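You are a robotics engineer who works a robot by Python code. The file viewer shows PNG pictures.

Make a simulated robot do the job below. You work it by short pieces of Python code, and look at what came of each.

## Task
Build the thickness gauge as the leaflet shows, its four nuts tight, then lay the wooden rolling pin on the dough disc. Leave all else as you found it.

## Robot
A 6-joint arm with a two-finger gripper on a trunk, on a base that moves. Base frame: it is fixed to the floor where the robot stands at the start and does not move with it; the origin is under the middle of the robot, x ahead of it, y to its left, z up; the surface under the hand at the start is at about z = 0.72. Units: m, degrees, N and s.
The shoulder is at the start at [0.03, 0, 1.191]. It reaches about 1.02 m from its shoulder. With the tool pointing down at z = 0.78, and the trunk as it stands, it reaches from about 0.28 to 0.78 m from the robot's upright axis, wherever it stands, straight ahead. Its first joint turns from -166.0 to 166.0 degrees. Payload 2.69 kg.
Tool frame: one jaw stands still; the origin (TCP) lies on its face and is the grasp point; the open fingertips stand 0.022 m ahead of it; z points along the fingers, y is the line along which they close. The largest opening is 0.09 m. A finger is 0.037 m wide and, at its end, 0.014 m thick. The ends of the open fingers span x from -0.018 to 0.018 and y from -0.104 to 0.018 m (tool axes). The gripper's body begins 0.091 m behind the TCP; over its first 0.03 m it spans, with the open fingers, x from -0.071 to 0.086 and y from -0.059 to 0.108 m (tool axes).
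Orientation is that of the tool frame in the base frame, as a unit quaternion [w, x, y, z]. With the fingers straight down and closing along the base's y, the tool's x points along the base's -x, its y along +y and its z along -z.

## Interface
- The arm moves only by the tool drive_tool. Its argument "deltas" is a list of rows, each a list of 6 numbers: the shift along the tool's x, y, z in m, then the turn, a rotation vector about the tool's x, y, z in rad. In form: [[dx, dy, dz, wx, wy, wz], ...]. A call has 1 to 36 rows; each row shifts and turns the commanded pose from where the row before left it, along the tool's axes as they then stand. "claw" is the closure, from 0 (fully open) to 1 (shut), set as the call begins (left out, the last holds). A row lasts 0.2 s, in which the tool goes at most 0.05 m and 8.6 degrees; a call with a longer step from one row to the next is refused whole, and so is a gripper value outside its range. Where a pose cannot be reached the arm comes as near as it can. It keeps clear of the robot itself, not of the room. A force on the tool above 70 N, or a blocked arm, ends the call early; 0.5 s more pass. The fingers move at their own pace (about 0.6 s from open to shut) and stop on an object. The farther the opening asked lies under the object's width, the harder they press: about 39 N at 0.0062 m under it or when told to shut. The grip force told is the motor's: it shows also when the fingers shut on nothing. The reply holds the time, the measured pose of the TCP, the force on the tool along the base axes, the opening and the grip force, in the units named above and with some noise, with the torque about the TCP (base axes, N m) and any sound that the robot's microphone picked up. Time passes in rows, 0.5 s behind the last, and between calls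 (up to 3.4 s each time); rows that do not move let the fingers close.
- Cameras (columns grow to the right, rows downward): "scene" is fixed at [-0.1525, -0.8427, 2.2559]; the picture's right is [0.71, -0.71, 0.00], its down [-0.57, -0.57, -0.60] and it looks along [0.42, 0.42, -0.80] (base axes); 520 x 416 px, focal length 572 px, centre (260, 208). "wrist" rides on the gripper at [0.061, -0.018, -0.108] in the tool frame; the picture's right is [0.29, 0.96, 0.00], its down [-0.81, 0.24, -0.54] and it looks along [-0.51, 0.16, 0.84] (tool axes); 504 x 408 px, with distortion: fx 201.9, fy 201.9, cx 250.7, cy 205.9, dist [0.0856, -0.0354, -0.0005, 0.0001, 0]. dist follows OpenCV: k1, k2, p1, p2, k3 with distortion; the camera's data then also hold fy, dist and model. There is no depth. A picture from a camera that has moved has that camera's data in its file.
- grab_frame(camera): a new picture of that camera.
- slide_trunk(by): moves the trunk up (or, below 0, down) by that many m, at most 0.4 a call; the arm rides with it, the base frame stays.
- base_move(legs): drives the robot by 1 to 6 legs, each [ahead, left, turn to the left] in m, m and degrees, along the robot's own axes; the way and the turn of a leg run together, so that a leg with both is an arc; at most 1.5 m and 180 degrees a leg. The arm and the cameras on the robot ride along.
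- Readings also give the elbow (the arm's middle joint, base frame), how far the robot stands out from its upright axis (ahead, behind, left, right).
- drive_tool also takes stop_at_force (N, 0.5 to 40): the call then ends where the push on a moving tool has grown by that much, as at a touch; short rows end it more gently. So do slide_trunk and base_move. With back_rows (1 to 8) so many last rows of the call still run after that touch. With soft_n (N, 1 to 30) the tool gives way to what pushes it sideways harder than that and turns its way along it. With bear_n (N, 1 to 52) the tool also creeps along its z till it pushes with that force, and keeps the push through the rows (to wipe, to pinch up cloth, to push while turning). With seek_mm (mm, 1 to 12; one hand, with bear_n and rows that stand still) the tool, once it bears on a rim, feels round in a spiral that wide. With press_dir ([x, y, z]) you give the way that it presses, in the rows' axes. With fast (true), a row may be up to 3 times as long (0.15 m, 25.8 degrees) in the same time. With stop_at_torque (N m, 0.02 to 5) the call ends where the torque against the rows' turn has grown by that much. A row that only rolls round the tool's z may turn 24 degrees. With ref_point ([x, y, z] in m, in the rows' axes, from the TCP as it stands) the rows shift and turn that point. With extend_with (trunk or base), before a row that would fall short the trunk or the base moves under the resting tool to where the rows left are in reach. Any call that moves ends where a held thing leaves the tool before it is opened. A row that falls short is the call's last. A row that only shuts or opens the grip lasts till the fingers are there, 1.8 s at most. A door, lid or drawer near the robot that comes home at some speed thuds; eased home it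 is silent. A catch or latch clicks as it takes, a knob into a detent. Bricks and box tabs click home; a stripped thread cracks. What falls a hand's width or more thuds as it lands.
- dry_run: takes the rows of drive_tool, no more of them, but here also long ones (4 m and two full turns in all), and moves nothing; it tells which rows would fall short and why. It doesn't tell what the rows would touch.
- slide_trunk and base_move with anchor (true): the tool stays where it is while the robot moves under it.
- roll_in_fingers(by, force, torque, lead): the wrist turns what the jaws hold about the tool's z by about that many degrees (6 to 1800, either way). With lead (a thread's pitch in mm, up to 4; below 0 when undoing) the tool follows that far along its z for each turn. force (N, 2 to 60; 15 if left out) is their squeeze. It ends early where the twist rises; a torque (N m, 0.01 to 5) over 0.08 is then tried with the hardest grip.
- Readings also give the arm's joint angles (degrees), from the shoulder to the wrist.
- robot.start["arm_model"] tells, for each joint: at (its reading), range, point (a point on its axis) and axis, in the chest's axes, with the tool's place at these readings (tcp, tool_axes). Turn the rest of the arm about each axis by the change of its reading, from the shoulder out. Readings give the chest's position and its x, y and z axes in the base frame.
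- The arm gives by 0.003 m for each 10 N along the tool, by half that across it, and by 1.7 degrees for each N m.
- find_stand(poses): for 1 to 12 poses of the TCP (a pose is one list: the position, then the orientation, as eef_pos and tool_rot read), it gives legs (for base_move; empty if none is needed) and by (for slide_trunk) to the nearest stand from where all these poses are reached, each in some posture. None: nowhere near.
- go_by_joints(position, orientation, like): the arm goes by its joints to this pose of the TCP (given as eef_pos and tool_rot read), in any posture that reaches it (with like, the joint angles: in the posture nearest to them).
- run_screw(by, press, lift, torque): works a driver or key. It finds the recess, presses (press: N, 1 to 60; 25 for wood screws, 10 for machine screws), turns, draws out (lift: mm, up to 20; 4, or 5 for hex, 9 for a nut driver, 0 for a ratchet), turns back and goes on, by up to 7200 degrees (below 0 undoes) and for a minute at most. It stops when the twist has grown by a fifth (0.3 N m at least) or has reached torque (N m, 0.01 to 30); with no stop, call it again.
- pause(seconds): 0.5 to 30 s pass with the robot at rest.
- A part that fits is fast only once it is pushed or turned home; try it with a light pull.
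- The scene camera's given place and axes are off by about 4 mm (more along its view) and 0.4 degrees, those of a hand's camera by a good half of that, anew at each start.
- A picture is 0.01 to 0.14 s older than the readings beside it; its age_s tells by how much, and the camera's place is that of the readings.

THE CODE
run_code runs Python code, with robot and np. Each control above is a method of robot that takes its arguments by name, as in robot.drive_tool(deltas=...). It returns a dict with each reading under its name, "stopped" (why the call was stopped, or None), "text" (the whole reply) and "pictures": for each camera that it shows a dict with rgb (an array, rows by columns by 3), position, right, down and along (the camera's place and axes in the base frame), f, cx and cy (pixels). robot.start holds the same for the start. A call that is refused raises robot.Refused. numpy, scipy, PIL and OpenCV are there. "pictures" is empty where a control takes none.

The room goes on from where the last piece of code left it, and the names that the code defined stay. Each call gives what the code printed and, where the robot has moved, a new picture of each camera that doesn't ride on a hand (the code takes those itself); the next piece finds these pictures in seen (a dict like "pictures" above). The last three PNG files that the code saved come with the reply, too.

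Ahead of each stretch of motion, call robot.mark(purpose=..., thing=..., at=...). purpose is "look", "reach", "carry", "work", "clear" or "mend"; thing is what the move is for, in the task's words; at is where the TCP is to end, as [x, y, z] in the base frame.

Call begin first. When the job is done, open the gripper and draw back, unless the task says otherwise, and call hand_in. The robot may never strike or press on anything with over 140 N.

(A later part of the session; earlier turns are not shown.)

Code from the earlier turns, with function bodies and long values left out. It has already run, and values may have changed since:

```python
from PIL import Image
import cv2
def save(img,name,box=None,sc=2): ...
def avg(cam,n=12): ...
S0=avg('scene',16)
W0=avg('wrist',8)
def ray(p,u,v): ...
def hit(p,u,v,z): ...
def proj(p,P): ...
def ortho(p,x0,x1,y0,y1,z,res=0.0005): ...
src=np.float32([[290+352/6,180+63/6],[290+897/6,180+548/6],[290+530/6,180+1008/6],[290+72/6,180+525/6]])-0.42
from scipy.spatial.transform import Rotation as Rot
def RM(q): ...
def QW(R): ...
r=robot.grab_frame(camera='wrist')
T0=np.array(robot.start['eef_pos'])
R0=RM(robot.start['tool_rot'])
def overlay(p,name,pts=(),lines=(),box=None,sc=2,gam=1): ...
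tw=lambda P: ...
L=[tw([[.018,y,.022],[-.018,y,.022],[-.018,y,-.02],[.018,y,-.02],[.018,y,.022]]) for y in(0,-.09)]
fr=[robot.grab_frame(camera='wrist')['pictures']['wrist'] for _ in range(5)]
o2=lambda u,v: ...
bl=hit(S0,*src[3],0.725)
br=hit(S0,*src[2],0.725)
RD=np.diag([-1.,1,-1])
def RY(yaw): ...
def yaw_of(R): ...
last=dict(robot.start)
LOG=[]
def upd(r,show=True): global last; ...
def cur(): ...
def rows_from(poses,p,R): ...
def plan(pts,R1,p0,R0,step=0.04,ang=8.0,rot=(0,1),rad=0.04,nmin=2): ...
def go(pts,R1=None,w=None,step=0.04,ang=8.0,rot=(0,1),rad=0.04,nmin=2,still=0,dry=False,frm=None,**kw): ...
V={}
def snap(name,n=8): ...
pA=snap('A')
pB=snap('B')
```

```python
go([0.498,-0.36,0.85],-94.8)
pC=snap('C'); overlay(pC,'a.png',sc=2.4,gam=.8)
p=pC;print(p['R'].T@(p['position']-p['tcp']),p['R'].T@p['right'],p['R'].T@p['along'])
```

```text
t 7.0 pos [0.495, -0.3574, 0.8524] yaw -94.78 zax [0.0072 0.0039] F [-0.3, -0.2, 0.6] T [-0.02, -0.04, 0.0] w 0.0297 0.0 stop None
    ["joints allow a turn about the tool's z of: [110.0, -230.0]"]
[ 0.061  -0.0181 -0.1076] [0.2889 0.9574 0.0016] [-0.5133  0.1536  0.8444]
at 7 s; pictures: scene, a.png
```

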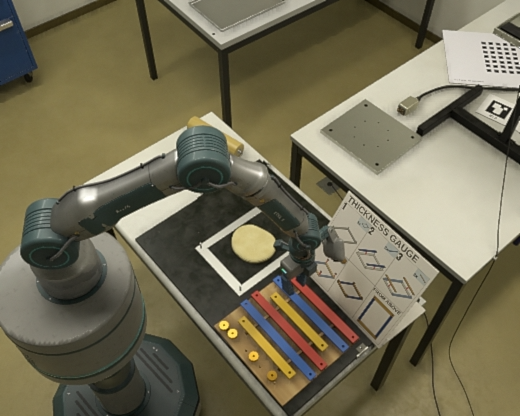

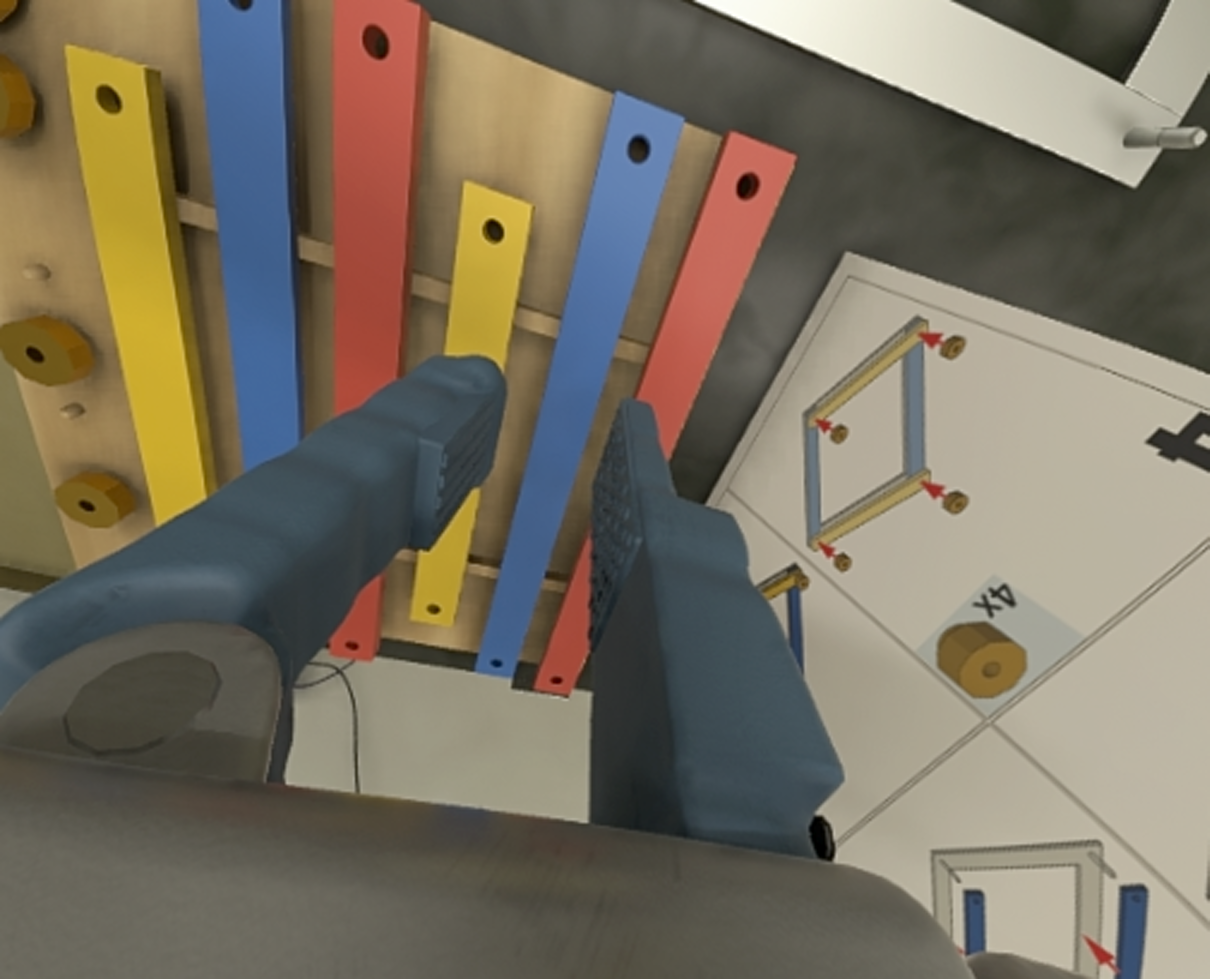

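```python
from scipy.optimize import least_squares
from scipy.ndimage import map_coordinates
RAW={'0':dict(NLo=(163,187),NLi=(115,226),tNL=(96,211)),
'A':dict(NLo=(500,165),NLi=(469,241),NRo=(72,237),NRi=(152,289),FLi=(557,588),tNL=(473,206),tNR=(64,270),tFL=(579,625),tFR=(327,654),b2L=(119,465)),
'B':dict(NRo=(320,233),NRi=(406,243),FLi=(981,364),tNR=(335,243),tFL=(1061,383),y1L=(105,285),b1L=(239,291),r1L=(319,361),r2L=(514,512)),
'C':dict(tFR=(1198,138),y1L=(109,99),r1L=(376,41),y2L=(493,231),b2L=(639,148),r2L=(747,186),r1R=(351,646),y2R=(433,609),b2R=(496,663),r2R=(556,680))}
OBS={v:{k:(np.array(u)+.5)/2.4-.5 for k,u in d.items()} for v,d in RAW.items()}
def corr(p,c):
    A=np.stack([p['right'],p['down'],p['along']],1); U,_,Vt=np.linalg.svd(A); A=U@Vt
    q=dict(p); q['position']=p['position']+A@c[:3]; A=A@Rot.from_rotvec(c[3:6]).as_matrix(); q['right'],q['down'],q['along']=A.T; return q
def tri(obs):
    A=np.zeros((3,3));b=np.zeros(3)
    for p,u in obs:
        o,d=ray(p,*u);M=np.eye(3)-np.outer(d,d);A+=M;b+=M@o
    return np.linalg.solve(A,b)
names=sorted({k for d in OBS.values() for k in d if sum(k in e for e in OBS.values())>1})
X0=np.array([tri([(V[v],d[k]) for v,d in OBS.items() if k in d]) for k in names])
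def res(x):
    X=x[6:].reshape(-1,3);o=[x[:3]/.002*.3,x[3:6]/.004*.3]
    for v,d in OBS.items():
        q=corr(V[v],x)
        for k in d:
            if k in names:o.append(proj(q,X[names.index(k)])[0]-d[k])
    return np.concatenate(o)
s=least_squares(res,np.r_[np.zeros(6),X0.ravel()],x_scale=.001);print(s.x[:6],np.std(s.fun),np.std(res(np.r_[np.zeros(6),X0.ravel()])))
for k,X,Y in zip(names,s.x[6:].reshape(-1,3),X0):print(k,X,Y)
CC=s.x[:6].copy()
# commanded pose, chained
cp,cR=T0.copy(),RD.copy()
for a,b,t,y in[('0','A',[0.48,0.02,0.915],-30),('A','B',[0.505,-0.18,0.89],-65),('B','C',[0.498,-0.36,0.85],-94.8)]:
    cp=cp+cR@V[a]['R'].T@(np.array(t)-V[a]['tcp']);cR=cR@V[a]['R'].T@RY(y);print(b,cp,yaw_of(cR),cR[:2,2],V[b]['tcp'],yaw_of(V[b]['R']),V[b]['R'][:2,2])
save(pC['rgb'],'a.png',(430,20,504,90),12)
save((255*(pC['f32']/255)**.6).astype(np.uint8),'b.png',(150,130,330,300),6)
```

```text
[-0.0031 -0.0019 -0.0013  0.0001 -0.0029  0.0088] 0.21269992280433578 0.7302093279837045
FLi [ 0.6625 -0.0658  0.7425] [ 0.6688 -0.063   0.7387]
NLi [ 0.4245 -0.0412  0.7389] [ 0.4286 -0.0395  0.7372]
NLo [ 0.3987 -0.0149  0.7378] [ 0.4023 -0.0132  0.7359]
NRi [ 0.4094 -0.212   0.7378] [ 0.4137 -0.213   0.7353]
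NRo [ 0.3786 -0.2349  0.7362] [ 0.3829 -0.2363  0.7341]
b2L [ 0.4895 -0.2827  0.7584] [ 0.4943 -0.2839  0.7559]
r1L [ 0.4088 -0.2748  0.7647] [ 0.4122 -0.2769  0.763 ]
r2L [ 0.5273 -0.2859  0.7642] [ 0.5321 -0.287   0.7617]
tFL [ 0.6814 -0.0523  0.7655] [ 0.6879 -0.049   0.7621]
tFR [ 0.6622 -0.2455  0.7672] [ 0.6694 -0.2445  0.7637]
tNL [ 0.4115 -0.0271  0.766 ] [ 0.4153 -0.0254  0.7645]
tNR [ 0.3931 -0.2237  0.7638] [ 0.3974 -0.2248  0.7619]
y1L [ 0.3279 -0.3045  0.7628] [ 0.331  -0.3075  0.7614]
A [0.4796 0.0199 0.9146] -30.114541844106366 [0.    0.002] [0.4794 0.0182 0.9144] -30.12857974589952 [-0.003  -0.0033]
B [ 0.5053 -0.1782  0.8892] -64.98578506638816 [0.003  0.0053] [ 0.5062 -0.1807  0.8885] -65.09157894476708 [0.0022 0.0034]
C [ 0.4975 -0.3574  0.8504] -94.69442726936833 [0.0008 0.002 ] [ 0.495  -0.3574  0.8524] -94.78111308378085 [0.0072 0.0039]
at 7 s; pictures: a.png, b.png
```

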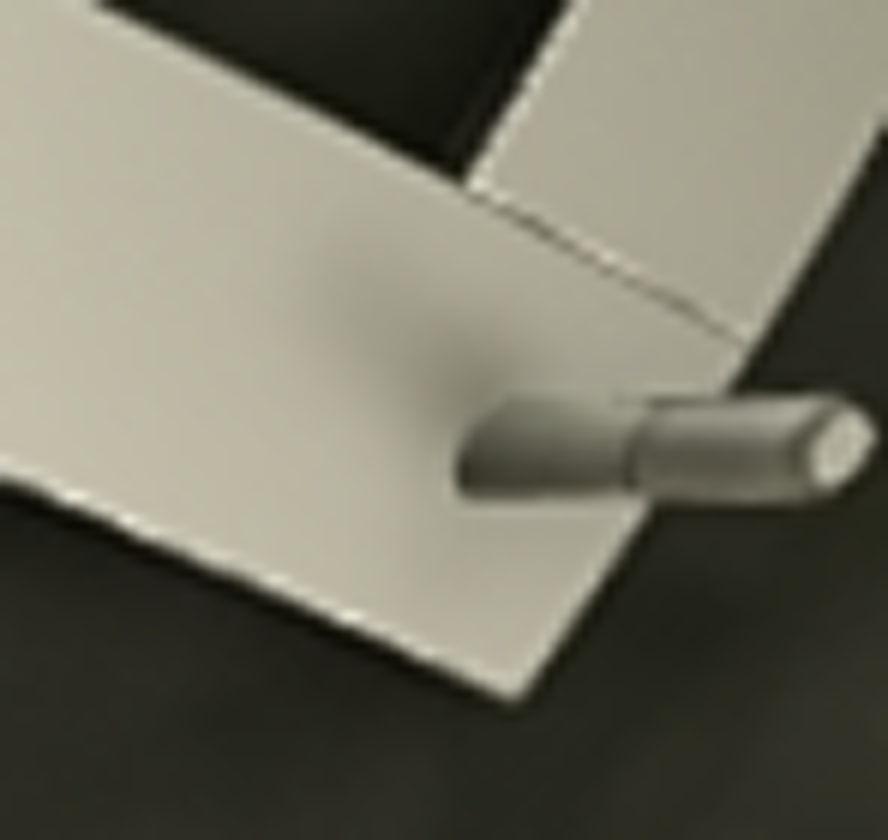

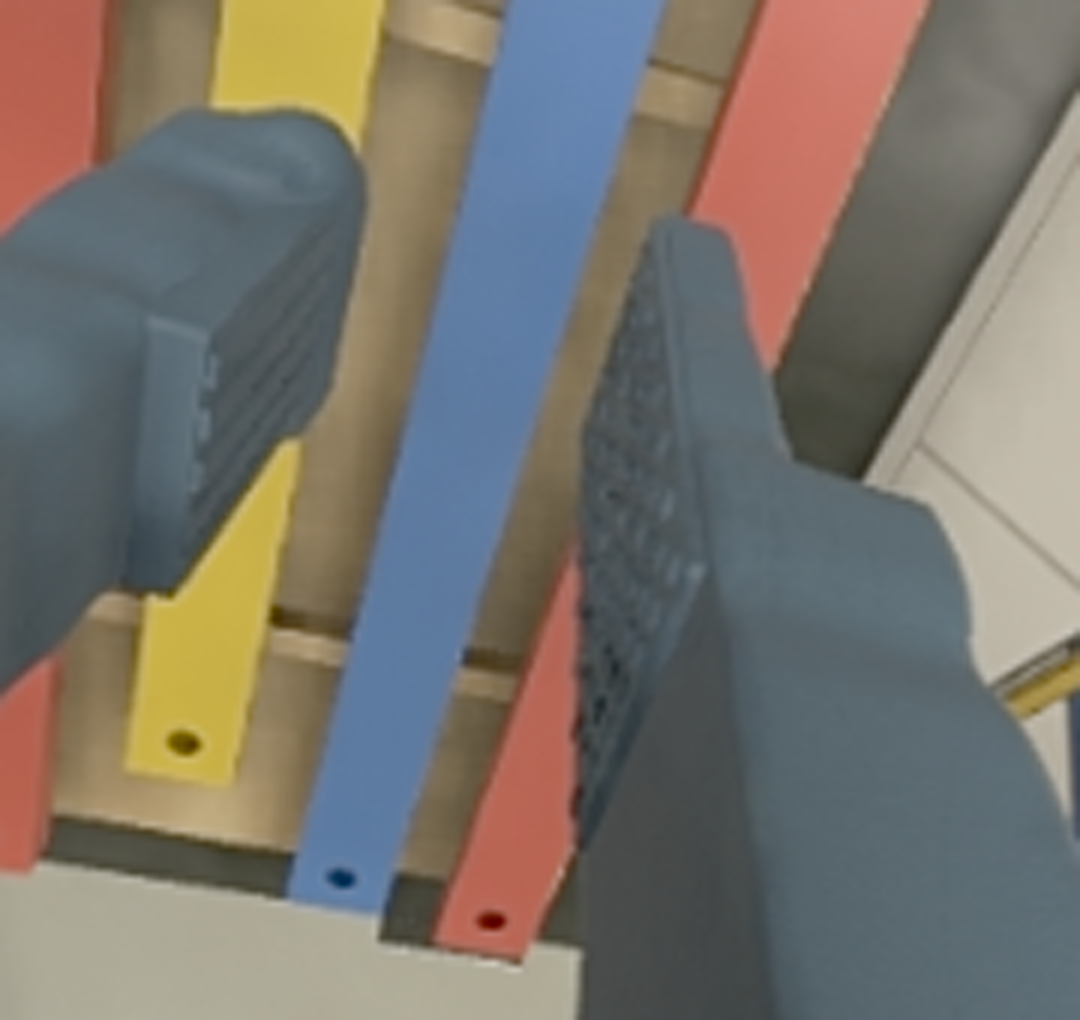

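```python
def mk_mask(polys):
    m=np.ones((408,504),np.uint8)
    for P in polys: cv2.fillPoly(m,[np.round(np.array(P)/2.4).astype(np.int32)],0)
    m[:2]=0;m[-2:]=0;m[:,:2]=0;m[:,-2:]=0
    return cv2.erode(m,np.ones((7,7),np.uint8))
FIX=[(622,396),(655,402),(678,495),(738,512),(752,580),(790,630),(845,775),(835,860),(900,880),(980,979),(0,979),(0,745),(588,820),(588,480)]
J30=[(0,620),(50,588),(160,522),(290,452),(335,415),(410,372),(440,352),(490,355),(508,385),(498,470),(432,552),(400,555),(360,595),(345,630),(292,685),(290,790),(0,790)]
J90=[(0,470),(40,400),(78,298),(160,285),(200,298),(228,350),(230,530),(195,535),(192,618),(260,635),(285,690),(280,790),(0,790)]
M30=mk_mask([FIX,J30]);M90=mk_mask([FIX,J90])
V['0']['mask']=M90
for k in 'ABC':V[k]['mask']=M30
V['S']=S0;S0['mask']=np.ones((416,520),np.uint8);S0['mask'][-6:]=0
PAR=dict(fx=.537,fy=-.137,fa=np.radians(-5),fz=.738,ao=.1475,bo=.11,ai=.120,bi=.086,sa=.136,sb=.098,zt=.765,zb=.753,z_b=.7585,z_r=.7645,z_y=.7628,hw=.012,ex=.012,rh=.004)
for k,(x,y) in dict(y1=(.3279,-.3045),b1=(.369,-.272),r1=(.4088,-.2748),y2=(.446,-.317),b2=(.4895,-.2827),r2=(.5273,-.2859)).items():
    h=.098 if k[0]=='y' else .136;a=np.radians(85);PAR[k+'x']=x-h*np.cos(a);PAR[k+'y']=y-h*np.sin(a);PAR[k+'a']=a
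for i in range(6):PAR['c%d'%i]=CC[i];PAR['S%d'%i]=0
STR=['y1','b1','r1','y2','b2','r2']
def loc(x,y,a,u,v,z):
    u,v=np.broadcast_arrays(np.atleast_1d(u),np.atleast_1d(v));return np.stack([x+u*np.cos(a)-v*np.sin(a),y+u*np.sin(a)+v*np.cos(a),z+0*u],1)
SG=dict(NL=(-1,1),NR=(-1,-1),FL=(1,1),FR=(1,-1))
def rect(side,t,a,b): return [(a,b*t),(-a,b*t),(a*t,b),(a*t,-b)][side]
def geom(P,e,t):
    o=e[0]
    if o=='F':
        f=(P['fx'],P['fy'],P['fa'])
        if e[1]=='tip':s=SG[e[2]];return loc(*f,s[0]*P['sa'],s[1]*P['sb'],P['zt'])
        if e[1]=='cor':s=SG[e[2][:2]];return loc(*f,s[0]*P['a'+e[2][2]],s[1]*P['b'+e[2][2]],P['fz'])
        return loc(*f,*rect(e[2],t,P['a'+e[1]],P['b'+e[1]]),P['fz'])
    f=(P[o+'x'],P[o+'y'],P[o+'a']);h=P['sb'] if o[0]=='y' else P['sa'];z=P['z_'+o[0]]
    if e[1]=='hc':return loc(*f,e[2]*h,0.,z)
    if e[1]=='h':return loc(*f,e[2]*h+P['rh']*np.cos(t*np.pi),P['rh']*np.sin(t*np.pi),z)
    return loc(*f,*rect(e[2],t,h+P['ex'],P['hw']),z if e[1]=='t' else P['zb'])
def cam(P,v):
    if v[0]=='S':return corr(V[v],np.array([P['S%d'%i] for i in range(6)]))
    return corr(V[v],np.array([P['c%d'%i]+P.get('d%s_%d'%(v,i),0) for i in range(6)]))
def key2e(k):
    if k[0]=='t':return('F','tip',k[1:])
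    if k[0] in'NF':return('F','cor',k)
    return(k[:2],'hc',1 if k[2]=='L' else -1)
OBS['S']={}
for n,a,b in[('b2',(174,259),(862,318)),('y2',(259,374),(754,415)),('b1',(146,570),(834,629)),('y1',(231,679),(728,721)),('r1',(150,465),(841,523)),('r2',(176,157),(866,217))]:
    OBS['S'][n+'L']=proj(S0,[*o2(*a),.745])[0];OBS['S'][n+'R']=proj(S0,[*o2(*b),.745])[0]
for k,(u,v) in dict(NLo=(175,343),NRo=(399,581),FRo=(768,306),NLi=(241,341),NRi=(403,523),FRi=(702,307),FLi=(532,144)).items():OBS['S'][k]=np.array([160+u/5-.4,180+v/5-.4])
def solve(P,ED,free=None,wp=.5,sd=(.0003,.0015)):
    ks=list(P) if free is None else free
    def res(x,split=False):
        Q=dict(P);Q.update(zip(ks,x));o={}
        o['prior']=np.array([Q['c%d'%i]/(.002 if i<3 else .004) for i in range(6)]+[Q['S%d'%i]/(.006 if i<3 else .007) for i in range(6)]+[Q[k]/sd[int(k[-1])>2] for k in Q if k[0]=='d']+[(Q[k]-P[k])/.05 for k in ks])
        C={v:cam(Q,v) for v in set(OBS)|set(ED)}
        for v,d in OBS.items():
            if d:o['p'+v]=np.concatenate([proj(C[v],geom(Q,key2e(k),0))[0]-u for k,u in d.items()])/wp
        for v,es in ED.items():
            if es:
                X=np.concatenate([geom(Q,e,t) for e,t,u,n in es]);U=np.concatenate([a[2] for a in es]);N=np.concatenate([a[3] for a in es])
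                o['e'+v]=((proj(C[v],X)-U)*N).sum(1)/.3
        return o if split else np.concatenate(list(o.values()))
    s=least_squares(res,[P[k] for k in ks],x_scale=.001,loss='soft_l1',f_scale=1.5,max_nfev=30)
    Q=dict(P);Q.update(zip(ks,s.x));o=res(s.x,True)
    return Q,{k:(len(a),round(float(np.median(abs(a))*1.48*(.3 if k[0]=='e' else wp)),2)) for k,a in o.items()},dict(zip(ks,np.sqrt(np.diag(np.linalg.inv(s.jac.T@s.jac)))))
def find_edge(p,u,n,rng=2.5,thr=8):
    s=np.arange(-rng-1.5,rng+1.51,.25);pts=u[:,None]+s[None,:,None]*n[:,None]
    pr=np.stack([map_coordinates(p['f32'][...,c],[pts[...,1],pts[...,0]],order=1,mode='nearest') for c in range(3)],-1)
    g=np.linalg.norm(pr[:,4:]-pr[:,:-4],axis=-1);s=s[2:-2];i=g.argmax(1);ok=(i>=4)&(i<len(s)-4)&(g.max(1)>thr)
    w=np.clip(g-.5*g.max(1,keepdims=True),0,None)*(abs(s[None]-s[i][:,None])<=1.5)
    d=(w*s).sum(1)/(w.sum(1)+1e-9);return u+d[:,None]*n,ok
def edges(P,v,objs,rng=2.5):
    c=cam(P,v);out=[];L=[]
    for o in objs:
        if isinstance(o,tuple):L.append(o)
        elif o=='F':L+=[('F',k,s) for k in'oi' for s in range(4)]
        else:L+=[(o,k,s) for k in'tb' for s in range(4)]+([(o,'h',1),(o,'h',-1)] if v[0]!='S' else[])
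    for e in L:
        t=np.linspace(-1,1,400);X=geom(P,e,t);rel=X-c['position'];u=proj(c,X)
        ok=(rel@c['along']>.5*np.linalg.norm(rel,axis=1))
        al=np.r_[0,np.cumsum(np.minimum(5,np.linalg.norm(np.diff(u,axis=0),axis=1)))]
        if e[1]=='h':
            if al[-1]<18:continue
            ok&=np.r_[True,np.diff(al//2)>0]
        else:ok&=np.r_[False,np.diff(al//4)>0]&(al>2.5)&(al<al[-1]-2.5)
        tg=np.gradient(u,axis=0);n=np.stack([-tg[:,1],tg[:,0]],1);n/=np.linalg.norm(n,axis=1,keepdims=True)
        if e[1] in'tb':
            nn=loc(0,0,P[e[0]+'a'],*rect(e[2],0.,1.,1.),0)[0];vis=(rel@nn<0)
            sep=abs(((proj(c,geom(P,(e[0],'b' if e[1]=='t' else 't',e[2]),t))-u)*n).sum(1))
            ok&=(vis&(sep>4))|(~vis if e[1]=='t' else False)
        H,W=c['mask'].shape;ui=np.round(u).astype(int);ok&=(ui[:,0]>=0)&(ui[:,0]<W)&(ui[:,1]>=0)&(ui[:,1]<H)
        ok[ok]&=c['mask'][ui[ok,1],ui[ok,0]]>0
        if ok.sum()==0:continue
        U,k=find_edge(c,u[ok],n[ok],rng,12)
        if k.sum():out.append((e,t[ok][k],U[k],n[ok][k]))
    return out
PAR,st,sg=solve(PAR,{});print(st)
VIS={v:['F']+STR for v in'0ABCS'}
for it in range(3):
    ED={v:edges(PAR,v,o,2.5 if it==0 else 1.5) for v,o in VIS.items()};PAR,st,sg=solve(PAR,ED)
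def rep(P,sg,ks=None):print(' '.join('%s=%.2f(%.2f)'%((k,np.degrees(P[k]),np.degrees(sg.get(k,0))) if k[-1]=='a' and k!='sa' else (k,P[k]*1e3,sg.get(k,0)*1e3)) for k in (ks or P)))
print(st);rep(PAR,sg)
P2=dict(PAR)
for v in'0ABC':
    for i in range(6):P2['d%s_%d'%(v,i)]=0
P2,st,sg=solve(P2,ED);print(st);rep(P2,sg)
```

```text
{'prior': (60, 0.03), 'p0': (6, 0.38), 'pA': (20, 0.55), 'pB': (18, 0.63), 'pC': (20, 0.19), 'pS': (38, 0.27)}
{'prior': (60, 0.02), 'p0': (6, 4.51), 'pA': (20, 0.37), 'pB': (18, 0.46), 'pC': (20, 0.31), 'pS': (38, 0.23), 'e0': (17, 1.02), 'eA': (280, 0.19), 'eB': (429, 0.13), 'eC': (623, 0.13), 'eS': (260, 0.25)}
fx=525.30(0.29) fy=-127.08(0.37) fa=-3.35(0.06) fz=768.84(3.53) ao=144.62(0.13) bo=106.07(0.08) ai=117.49(0.10) bi=82.86(0.07) sa=130.67(0.20) sb=94.24(0.19) zt=794.79(3.54) zb=780.19(3.52) z_b=785.53(3.52) z_r=790.23(3.52) z_y=787.34(3.52) hw=11.41(0.02) ex=11.50(0.06) rh=3.64(0.02) y1x=319.72(0.25) y1y=-391.51(0.27) y1a=86.70(0.06) b1x=357.79(0.28) b1y=-393.70(0.33) b1a=86.65(0.06) r1x=396.53(0.29) r1y=-396.29(0.31) r1a=86.64(0.07) y2x=435.33(0.31) y2y=-398.65(0.34) y2a=86.64(0.08) b2x=476.10(0.32) b2y=-401.63(0.37) b2a=86.58(0.06) r2x=513.41(0.36) r2y=-403.24(0.40) r2a=86.59(0.07) c0=-6.12(0.30) S0=9.50(3.29) c1=0.14(1.87) S1=-0.24(3.66) c2=-25.87(3.00) S2=51.87(3.20) c3=6.32(0.46) S3=2.58(1.98) c4=17.06(0.66) S4=-11.75(1.93) c5=-16.21(0.89) S5=-22.20(1.41)
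{'prior': (108, 0.11), 'p0': (6, 0.5), 'pA': (20, 0.31), 'pB': (18, 0.41), 'pC': (20, 0.28), 'pS': (38, 0.29), 'e0': (17, 0.24), 'eA': (280, 0.15), 'eB': (429, 0.11), 'eC': (623, 0.13), 'eS': (260, 0.3)}
fx=538.46(1.64) fy=-133.29(1.18) fa=-4.70(0.18) fz=740.11(3.34) ao=149.71(0.70) bo=109.87(0.51) ai=121.63(0.57) bi=85.84(0.40) sa=135.82(0.66) sb=97.83(0.48) zt=766.52(3.29) zb=751.72(3.32) z_b=757.12(3.30) z_r=762.06(3.29) z_y=759.18(3.30) hw=11.87(0.06) ex=11.94(0.08) rh=3.78(0.03) y1x=318.83(0.97) y1y=-402.65(1.42) y1a=85.32(0.18) b1x=358.24(1.08) b1y=-406.16(1.49) b1a=85.28(0.18) r1x=398.55(1.20) r1y=-409.51(1.56) r1a=85.29(0.18) y2x=438.90(1.34) y2y=-412.60(1.63) y2a=85.32(0.18) b2x=481.16(1.49) b2y=-416.91(1.73) b2a=85.30(0.18) r2x=519.73(1.65) r2y=-419.44(1.81) r2a=85.29(0.18) c0=-0.58(1.21) S0=2.52(3.54) c1=-1.28(1.64) S1=4.35(3.97) c2=-2.97(2.63) S2=11.75(6.66) c3=4.85(1.15) S3=-0.37(2.08) c4=3.44(1.90) S4=1.75(2.27) c5=1.77(2.55) S5=-2.79(2.82) d0_0=-0.02(0.29) d0_1=0.02(0.29) d0_2=0.02(0.29) d0_3=0.01(1.35) d0_4=0.90(1.29) d0_5=-0.70(1.44) dA_0=-0.03(0.27) dA_1=0.26(0.31) dA_2=-0.09(0.28) dA_3=-0.37(1.05) dA_4=0.55(0.95) dA_5=0.22(0.93) dB_0=-0.11(0.23) dB_1=-0.29(0.28) dB_2=-0.83(0.38) dB_3=1.75(1.14) dB_4=-0.60(0.92) dB_5=1.01(0.92) dC_0=0.15(0.30) dC_1=-0.03(0.27) dC_2=1.02(0.53) dC_3=-0.51(1.13) dC_4=-0.39(0.94) dC_5=-0.22(0.94)
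at 7 s; pictures: none, as the robot has not moved
```

```python
p=avg('wrist',8)
print(p['position'],pC['position'],p['along'],pC['along'],p['right'],pC['right'])
g=lambda q:cv2.cvtColor(q['f32'],cv2.COLOR_RGB2GRAY)
print(cv2.phaseCorrelate(g(p)[10:140,150:400].copy(),g(pC)[10:140,150:400].copy()))
for l in LOG:print(l['text'],'\n')
am=robot.start['arm_model']
def fk(rd):
    p=np.array(am['tcp']);R=np.array(am['tool_axes']).T
    for i in range(6,-1,-1):
        a=np.array(am['axis'][i])
        if not a.any():continue
        Q=Rot.from_rotvec(a/np.linalg.norm(a)*np.radians(rd['joint angles'][i]-am['at'][i])).as_matrix();o=np.array(am['point'][i]);p=o+Q@(p-o);R=Q@R
    C=np.array(rd['chest axes']).T;return np.array(rd['chest position'])+C@p,C@R
for l in [robot.start]+LOG:
    a,R=fk(l);print(a-l['eef_pos'],yaw_of(R),R[:2,2])
```

```text
[ 0.4813 -0.2955  0.9601] [ 0.4813 -0.2955  0.9601] [ 0.1164 -0.521  -0.8456] [ 0.1164 -0.521  -0.8456] [0.9781 0.2081 0.0063] [0.9781 0.2081 0.0063]
((0.00025904174621871334, 0.4981164481904017), 1.0005455959178784)
clock: 2.9
eef_pos: [0.4794, 0.0182, 0.9144]
tool_rot: [-0.001, 0.26, 0.966, -0.002]
wrist_force: [-0.1, 0.8, -0.3]
torque: [0.03, -0.01, 0.03]
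gripper_width: 0.0297
finger_force: 0.0
joint angles: [-2.4, 37.0, 0.0, 122.1, -0.3, 20.7, 32.7]
elbow: [0.3063, 0.0125, 1.4932]
joints allow a turn about the tool's z of: [140.0, -200.0]
trunk travel left (down, up): [-0.259, 0.281]
robot x, y, heading: [0.0025, 0.0011, -0.2]
stands out: [0.608, 0.27, 0.27, 0.27]
chest position: [0.0039, 0.0001, 1.1899]
chest axes: [[1.0, 0.0, -0.0029], [0.0, 1.0, -0.0001], [0.0029, 0.0001, 1.0]] 

clock: 4.8
eef_pos: [0.5062, -0.1807, 0.8885]
tool_rot: [0.0, 0.538, 0.843, 0.002]
wrist_force: [-0.7, -0.7, 0.6]
torque: [-0.01, 0.01, 0.0]
gripper_width: 0.0297
finger_force: 0.1
joint angles: [20.9, 44.3, 0.0, 110.9, 0.5, 24.5, 43.7]
elbow: [0.3227, -0.1108, 1.4507]
joints allow a turn about the tool's z of: [130.0, -210.0]
trunk travel left (down, up): [-0.259, 0.281]
robot x, y, heading: [0.0025, 0.0011, -0.2]
stands out: [0.634, 0.27, 0.27, 0.27]
chest position: [0.0042, -0.0014, 1.1902]
chest axes: [[1.0, 0.0, -0.0031], [0.0, 1.0, 0.0009], [0.0031, -0.0009, 1.0]] 

clock: 7.0
eef_pos: [0.495, -0.3574, 0.8524]
tool_rot: [0.001, 0.736, 0.677, 0.004]
wrist_force: [-0.3, -0.2, 0.6]
torque: [-0.02, -0.04, 0.0]
gripper_width: 0.0297
finger_force: 0.0
joint angles: [37.8, 54.8, 0.0, 94.0, 0.7, 30.9, 56.4]
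elbow: [0.3073, -0.2179, 1.3909]
joints allow a turn about the tool's z of: [110.0, -230.0]
trunk travel left (down, up): [-0.259, 0.281]
robot x, y, heading: [0.0025, 0.0011, -0.2]
stands out: [0.608, 0.27, 0.27, 0.457]
chest position: [0.0027, -0.0029, 1.189]
chest axes: [[1.0, -0.0001, -0.0031], [0.0001, 1.0, 0.0021], [0.0031, -0.0021, 1.0]] 

[-0.003  -0.0011  0.0015] -0.0046448798307764435 [0.0018 0.0004]
[-0.0019 -0.001   0.0024] -30.018144479358543 [ 0.0032 -0.0006]
[-0.0023 -0.0012  0.003 ] -65.05331316867564 [0.0056 0.0036]
[-0.0037 -0.0022 -0.0005] -94.80415787805123 [0.0074 0.0051]
at 7 s; pictures: none, as the robot has not moved
```

```python
ims=[ortho(cam(P2,v),0.36,0.72,-0.27,0.0,0.745,0.0006) for v in'ABS']
Image.fromarray(np.concatenate(ims,1)).save('a.png')
# nominal camera in the tool frame
def camtool():
    ps=[p for k,p in V.items() if k[0]!='S'];q={k:ps[0][k] for k in('f','fy','cx','cy','dist')}
    q['position']=np.mean([p['R'].T@(p['position']-p['tcp']) for p in ps],0)
    for k in('right','down','along'):q[k]=np.mean([p['R'].T@p[k] for p in ps],0)
    return q
CT=corr(camtool(),np.array([P2['c%d'%i] for i in range(6)]));print(CT)
def hitax(p,u,v,ax,val):
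    o,d=ray(p,u,v);return o+d*(val-o[ax])/d[ax]
z6=lambda u,v:(150+(u+.5)/6-.5,130+(v+.5)/6-.5)
for n,u,x in[('fix tip in',(658,218),.018),('fix tip out',(728,230),.018),('fix pad top',(700,567),.018),('fix step',(792,460),.018),('fix step out',(930,505),.018),('far tip',(583,420),-.018),('far top',(578,850),-.018),('mov pad top',(205,333),.018),('mov tip in',(335,195),.018),('mov tip',(365,180),.018),('mov tip',(300,108),.018),('mov out',(185,110),.018),('mov far top',(175,595),-.018),('mov far tip',(325,405),-.018)]:
    print(n,hitax(CT,*z6(*u),0,x))
```

```text
{'f': 201.9, 'fy': 201.9, 'cx': 250.7, 'cy': 205.9, 'dist': array([ 0.0856, -0.0354, -0.0005,  0.0001,  0.    ]), 'position': array([ 0.0638, -0.0194, -0.1096]), 'right': array([ 0.2888,  0.9574, -0.0045]), 'down': array([-0.8106,  0.242 , -0.5332]), 'along': array([-0.5094,  0.1576,  0.846 ])}
fix tip in [0.018  0.001  0.0195]
fix tip out [0.018  0.0096 0.0221]
fix pad top [ 0.018   0.0013 -0.0444]
fix step [ 0.018   0.0105 -0.0267]
fix step out [ 0.018   0.0222 -0.0283]
far tip [-0.018   0.0026  0.0345]
far top [-0.018   0.0031 -0.0385]
mov pad top [ 0.018  -0.0353 -0.0304]
mov tip in [ 0.018  -0.0317  0.0007]
mov tip [ 0.018  -0.0298  0.0064]
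mov tip [ 0.018  -0.0391  0.021 ]
mov out [ 0.018  -0.0482  0.0109]
mov far top [-0.018  -0.0372 -0.0178]
mov far tip [-0.018  -0.0306  0.022 ]
at 7 s; pictures: a.png
```

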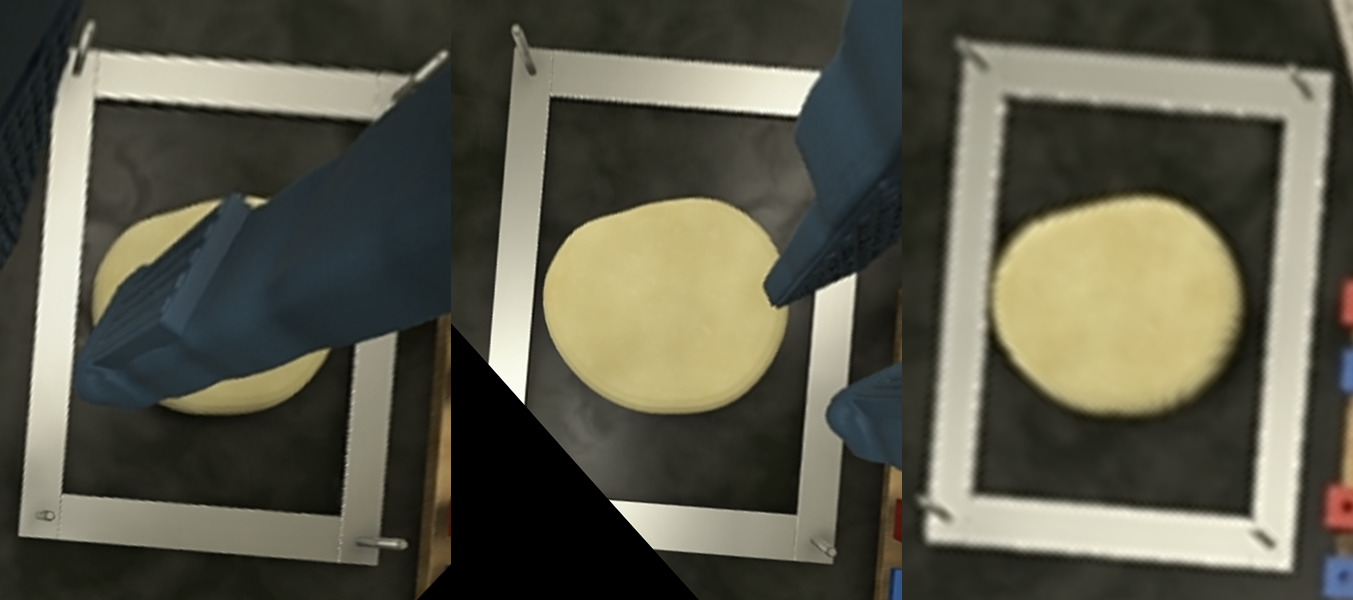

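```python
PAR=P2
def sp(P,o,u,v,z): return loc(P[o+'x'],P[o+'y'],P[o+'a'],u,v,z)[0]
t=sp(PAR,'b2',0.042,-0.0125,0.796);print(t)
robot.mark(purpose='reach',thing='first blue strip',at=[float(t[0]),float(t[1]),0.769])
go(t,-94.7,w=0.0266,step=0.025,still=2)
def addview(n,mask=M30,objs=None,its=(3,1.5),N=8):
    global PAR
    p=snap(n,N);p['mask']=mask;VIS[n]=objs
    ks=['d%s_%d'%(n,i) for i in range(6)]
    for k in ks:PAR[k]=0
    for r_ in its:
        ED[n]=edges(PAR,n,objs,r_);PAR,st,sg=solve(PAR,{n:ED[n]},ks)
    print(st.get('e'+n));rep(PAR,sg,ks);return p
def model_lines(P,objs):
    L=[];t=np.linspace(-1,1,12)
    for o in objs:
        if isinstance(o,tuple):L.append(geom(P,o,t))
        elif o=='F':L+=[geom(P,('F',k,s),t) for k in'oi' for s in range(4)]
        else:L+=[geom(P,(o,'t',s),t) for s in range(4)]+[geom(P,(o,'h',s),t) for s in(1,-1)]
    return L
pD=addview('D',objs=['F']+STR)
overlay(cam(PAR,'D'),'a.png',sc=2.4,gam=.8)
PAR,st,sg=solve(PAR,ED);print(st);rep(PAR,sg)
```

```text
[ 0.4971 -0.3761  0.796 ]
t 8.3 pos [0.4963, -0.3759, 0.7961] yaw -94.78 zax [-0.0029 -0.0027] F [-0.3, 0.6, 0.2] T [0.0, -0.02, 0.01] w 0.0267 0.0 stop None
    ['mean force: [0.07, -0.29, -0.61]', "joints allow a turn about the tool's z of: [110.0, -230.0]"]
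code9:86: RuntimeWarning: invalid value encountered in cast
  H,W=c['mask'].shape;ui=np.round(u).astype(int);ok&=(ui[:,0]>=0)&(ui[:,0]<W)&(ui[:,1]>=0)&(ui[:,1]<H)
(730, 0.19)
dD_0=-0.11(0.05) dD_1=-0.77(0.05) dD_2=-0.36(0.04) dD_3=0.41(0.32) dD_4=2.77(0.24) dD_5=0.74(0.24)
{'prior': (120, 0.01), 'p0': (6, 0.49), 'pA': (20, 0.28), 'pB': (18, 0.41), 'pC': (20, 0.2), 'pS': (38, 0.31), 'e0': (17, 0.22), 'eA': (280, 0.16), 'eB': (429, 0.11), 'eC': (623, 0.14), 'eS': (260, 0.3), 'eD': (730, 0.14)}
fx=538.17(1.28) fy=-133.69(1.18) fa=-4.72(0.18) fz=739.77(2.97) ao=149.72(0.49) bo=109.83(0.35) ai=121.65(0.40) bi=85.80(0.28) sa=135.69(0.48) sb=97.90(0.35) zt=766.30(2.97) zb=751.00(2.96) z_b=756.69(2.95) z_r=761.68(2.94) z_y=758.48(2.95) hw=11.84(0.04) ex=11.87(0.05) rh=3.83(0.02) y1x=318.27(0.93) y1y=-403.01(0.95) y1a=85.30(0.18) b1x=357.81(1.01) b1y=-406.27(1.03) b1a=85.25(0.18) r1x=398.04(1.10) r1y=-409.68(1.11) r1a=85.24(0.18) y2x=438.33(1.20) y2y=-413.18(1.19) y2a=85.26(0.18) b2x=480.71(1.31) b2y=-417.09(1.30) b2a=85.24(0.17) r2x=519.16(1.42) r2y=-419.65(1.39) r2a=85.24(0.18) c0=-1.29(1.13) S0=1.20(3.44) c1=-1.53(1.63) S1=5.96(4.08) c2=-2.81(2.51) S2=11.92(5.10) c3=5.10(0.97) S3=0.17(2.12) c4=4.39(1.90) S4=2.54(2.23) c5=2.81(2.55) S5=-2.35(2.82) d0_0=-0.04(0.29) d0_1=0.02(0.29) d0_2=0.01(0.29) d0_3=0.02(1.34) d0_4=0.56(1.17) d0_5=-0.78(1.45) dA_0=-0.00(0.26) dA_1=0.32(0.33) dA_2=-0.16(0.29) dA_3=-0.52(0.98) dA_4=0.18(0.92) dA_5=0.11(0.85) dB_0=-0.14(0.22) dB_1=-0.23(0.25) dB_2=-0.59(0.29) dB_3=1.47(1.01) dB_4=-1.12(0.90) dB_5=1.00(0.81) dC_0=0.21(0.22) dC_1=0.24(0.26) dC_2=1.37(0.26) dC_3=-0.59(0.96) dC_4=-0.90(0.91) dC_5=-0.35(0.82) dD_0=-0.04(0.22) dD_1=-0.44(0.28) dD_2=0.03(0.28) dD_3=0.38(0.91) dD_4=2.31(0.94) dD_5=0.43(0.84)
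at 8 s; pictures: scene, a.png
```

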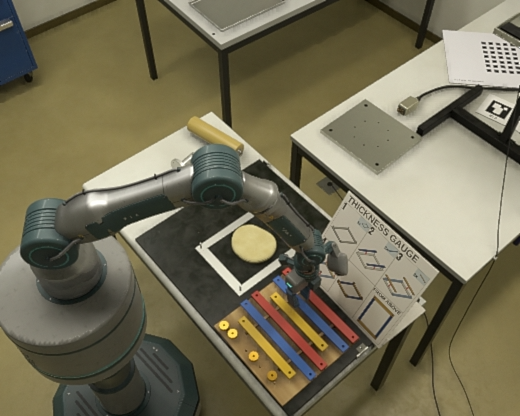

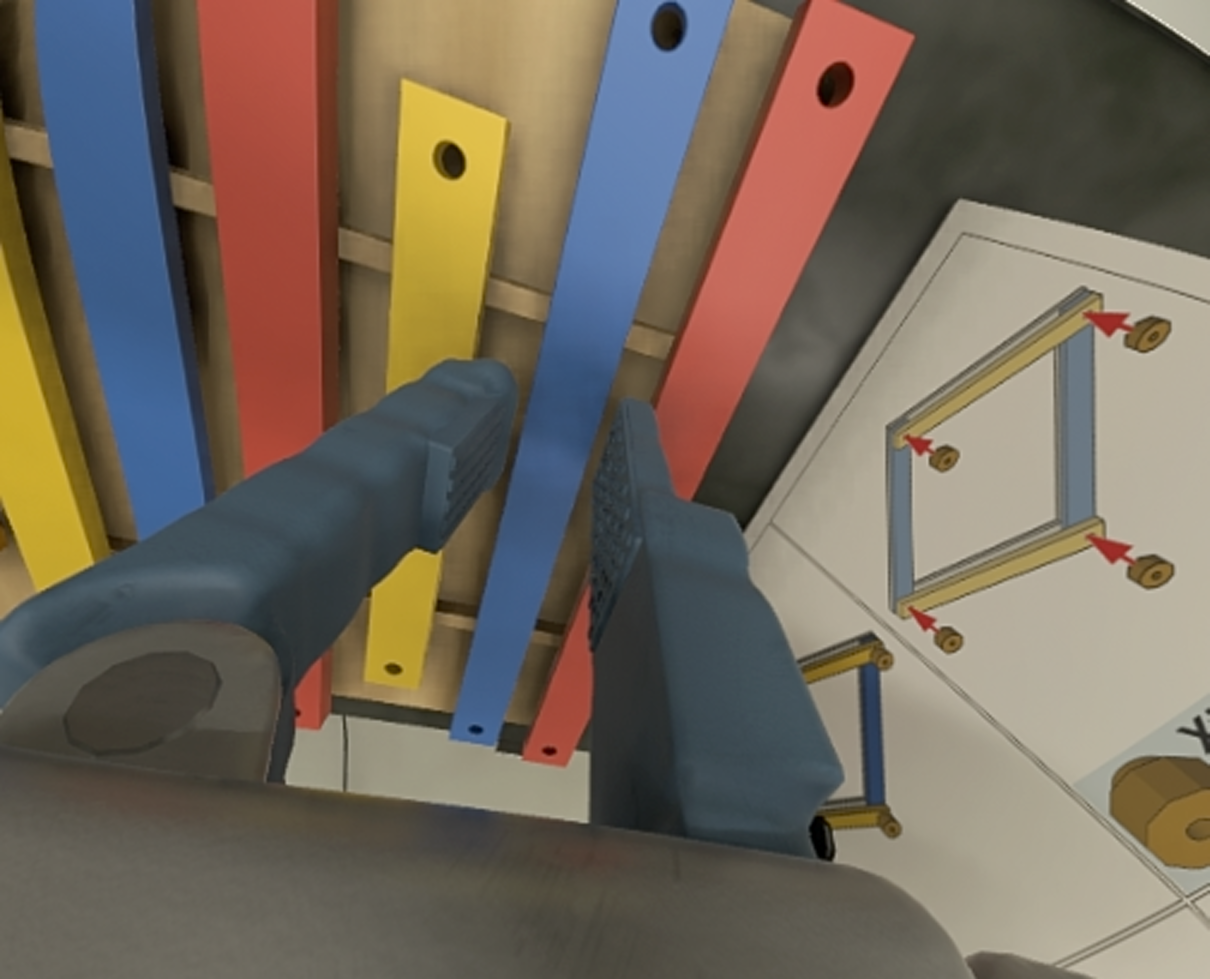

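```python
import warnings;warnings.filterwarnings('ignore')
AX=lambda p:np.stack([p['right'],p['down'],p['along']],1)
def ct(P): return corr(camtool(),np.array([P['c%d'%i] for i in range(6)]))
def toolpose(P,v):
    c=cam(P,v);C=ct(P);R=AX(c)@AX(C).T;return c['position']-R@C['position'],R
for v in'0ABCD':
    a,R=toolpose(PAR,v);print(v,a-V[v]['tcp'],np.degrees(Rot.from_matrix(R@V[v]['R'].T).as_rotvec()),'fk',np.degrees(Rot.from_matrix(R@fk(V[v].get('rd') or robot.start)[1].T).as_rotvec()))
a,R=toolpose(PAR,'D');CT=ct(PAR);print(CT['position'])
for o in('y2','b2','r2'):print(o,[(R.T@(sp(PAR,o,.042,s*PAR['hw'],PAR['z_'+o[0]])-a)) for s in(1,-1)])
z24=lambda u,v:((u+.5)/2.4-.5,(v+.5)/2.4-.5)
print('fix',hitax(CT,*z6(658,218),2,.021),hitax(CT,*z6(583,420),2,.021),hitax(CT,*z6(728,230),2,.021))
print('mov',hitax(CT,*z24(516,390),0,.016),hitax(CT,*z24(505,476),0,-.016),hitax(CT,*z24(450,359),0,.016))
for v,u in(('C',(616,338)),('C',(611,358)),('D',(633,320)),('D',(626,347))):
    X=hit(cam(PAR,v),*z24(*u),PAR['zb']);print('rail',R.T@(X-a))
print('tray corner',tri([(cam(PAR,'B'),z24(20,57)),(cam(PAR,'S'),(160+270/5-.4,180+727/5-.4))]))
save((255*(pD['f32']/255)**.6).astype(np.uint8),'b.png',(130,80,330,330),5)
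save((255*(pB['f32']/255)**.7).astype(np.uint8),'a.png',(0,10,190,230),5)
```

```text
0 [-0.0007 -0.0004 -0.0002] [ 0.1044  0.0441 -0.174 ] fk [-0.0341  0.1461 -0.0545]
A [-0.     -0.      0.0007] [ 0.0885 -0.195   0.1247] fk [-0.0711  0.1559  0.0142]
B [-0.0006  0.0005  0.0005] [-0.0293  0.0574  0.0136] fk [-0.045   0.2553 -0.0242]
C [-0.0002 -0.0009 -0.0013] [0.0043 0.1625 0.0264] fk [-0.0597  0.1729  0.0499]
D [ 0.0011 -0.0007 -0.0005] [ 0.1514 -0.0081  0.0221] fk [ 0.0394  0.1913 -0.0218]
[ 0.0634 -0.0198 -0.1093]
y2 [array([ 0.0006, -0.0676,  0.0373]), array([ 0.0007, -0.0439,  0.0372])]
b2 [array([ 0.0003, -0.025 ,  0.039 ]), array([ 0.0003, -0.0013,  0.0389])]
r2 [array([0.0009, 0.0135, 0.0339]), array([0.0009, 0.0372, 0.0338])]
fix [0.0173 0.0009 0.021 ] [-0.0104  0.0001  0.021 ] [0.0182 0.0089 0.021 ]
mov [ 0.016  -0.0276  0.009 ] [-0.016  -0.0262  0.0196] [ 0.016  -0.0458  0.0169]
rail [ 0.0324 -0.0013  0.0446]
rail [ 0.0238 -0.0008  0.0446]
rail [ 0.0335 -0.0002  0.0446]
rail [0.0253 0.0003 0.0446]
tray corner [ 0.2632 -0.2496  0.7415]
at 8 s; pictures: b.png, a.png
```

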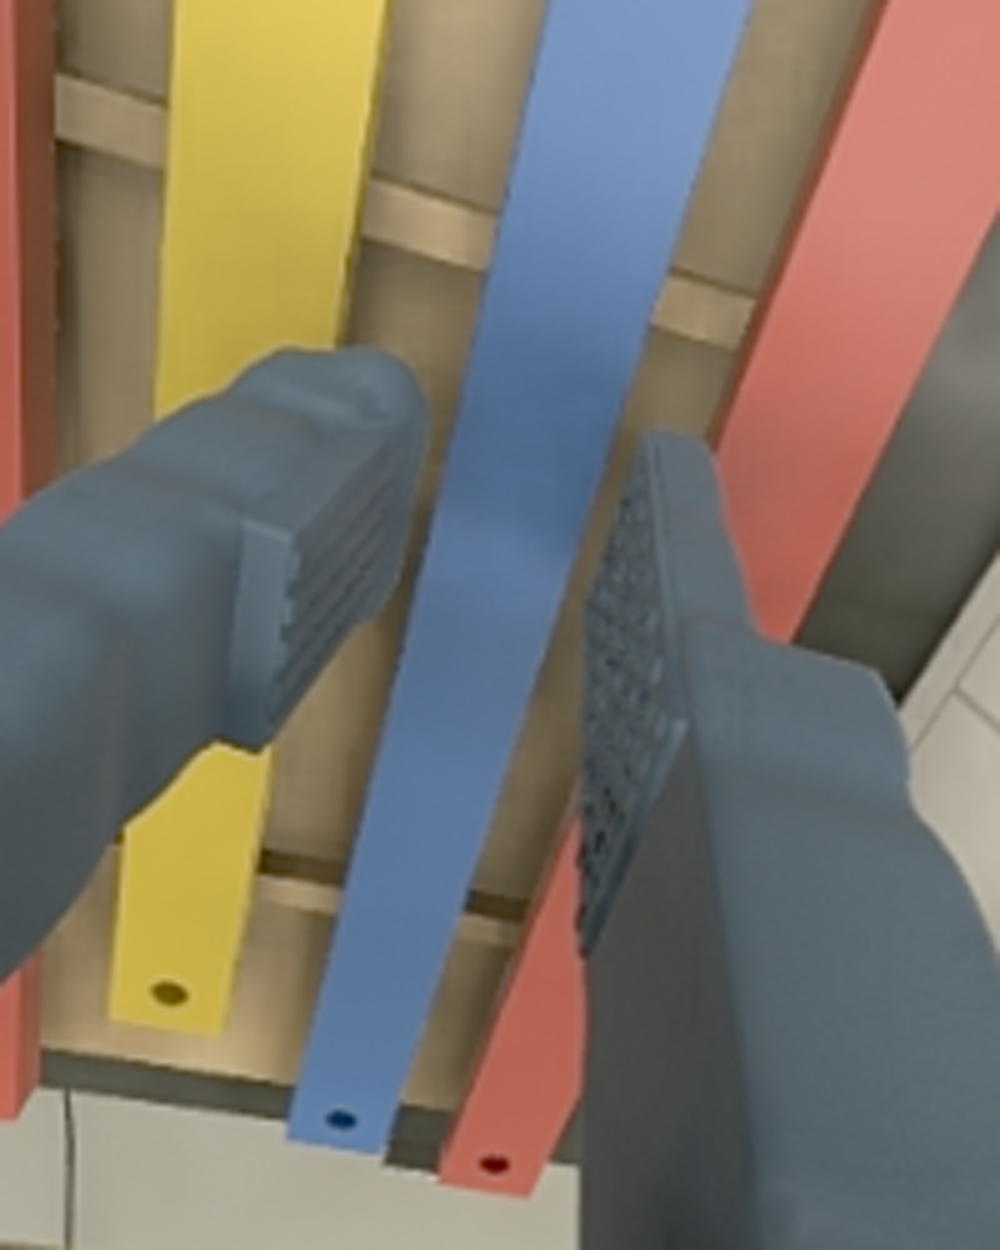

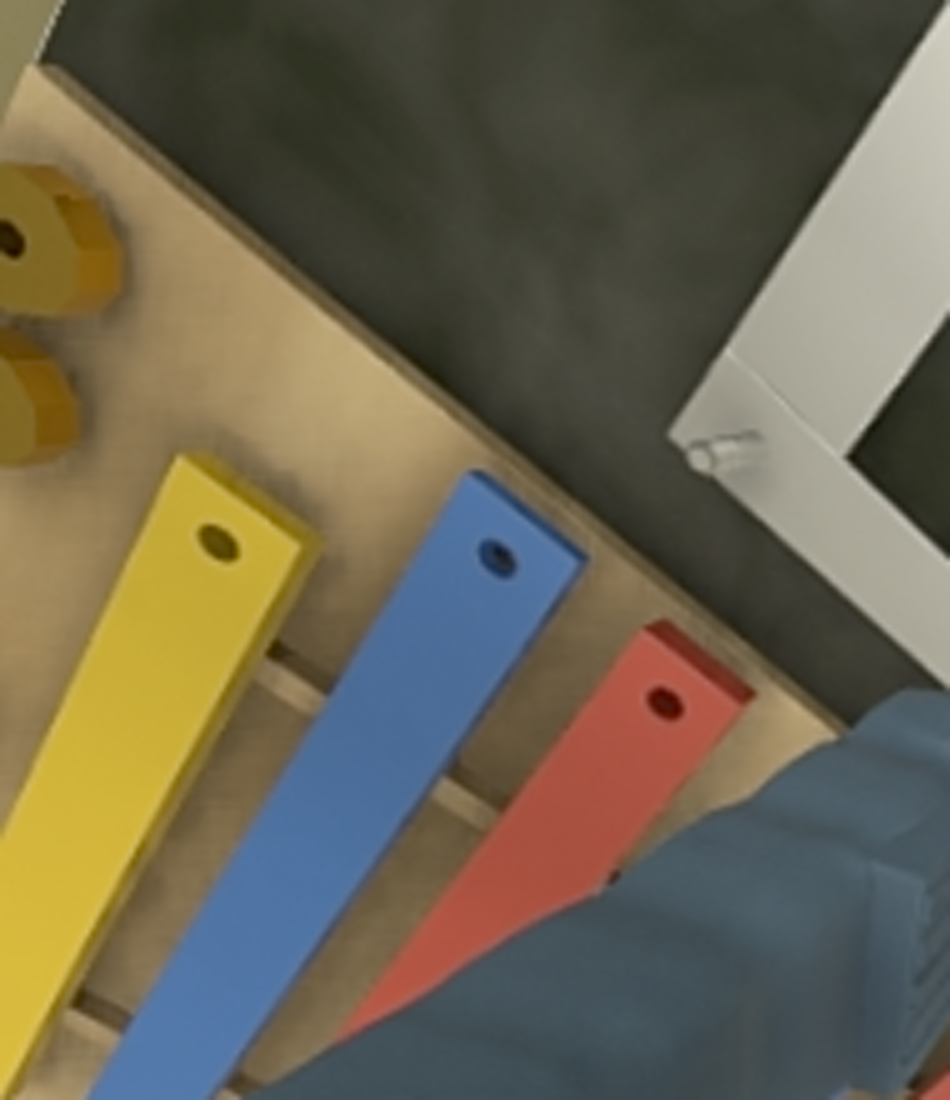

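```python
def rel(d,w=None,n=None,rot=(0,0,0),still=0,**kw):
    p,R=cur();d=np.array(d,float);n=n or max(1,int(np.ceil(np.linalg.norm(d)/0.005)))
    poses=[(p+d*k/n,Rot.from_rotvec(np.radians(rot)*k/n).as_matrix()@R) for k in range(1,n+1)]
    if w is not None: kw['claw']=float(np.clip(1-w/0.09,0,1))
    return upd(robot.drive_tool(deltas=rows_from(poses,p,R)+[[0.]*6]*still,**kw))
rel([-0.0004,0,-0.027],stop_at_force=3)
p=snap('E');save((255*(p['f32']/255)**.6).astype(np.uint8),'b.png',(130,0,400,330),3.5)
```

```text
t 9.6 pos [0.4984, -0.3765, 0.7869] yaw -94.78 zax [-0.0029 -0.0027] F [0.0, -0.1, 1.4] T [0.02, -0.04, 0.01] w 0.0267 0.1 stop stopped in row 4: the force on the tool changed by as much as was asked; the commanded pose now lies on the row's line, as far along as the tool got
    ["joints allow a turn about the tool's z of: [110.0, -230.0]", "stopped in row 4: the force on the tool changed by as much as was asked; the commanded pose now lies on the row's line, as far along as the tool got"]
at 10 s; pictures: scene, b.png
```

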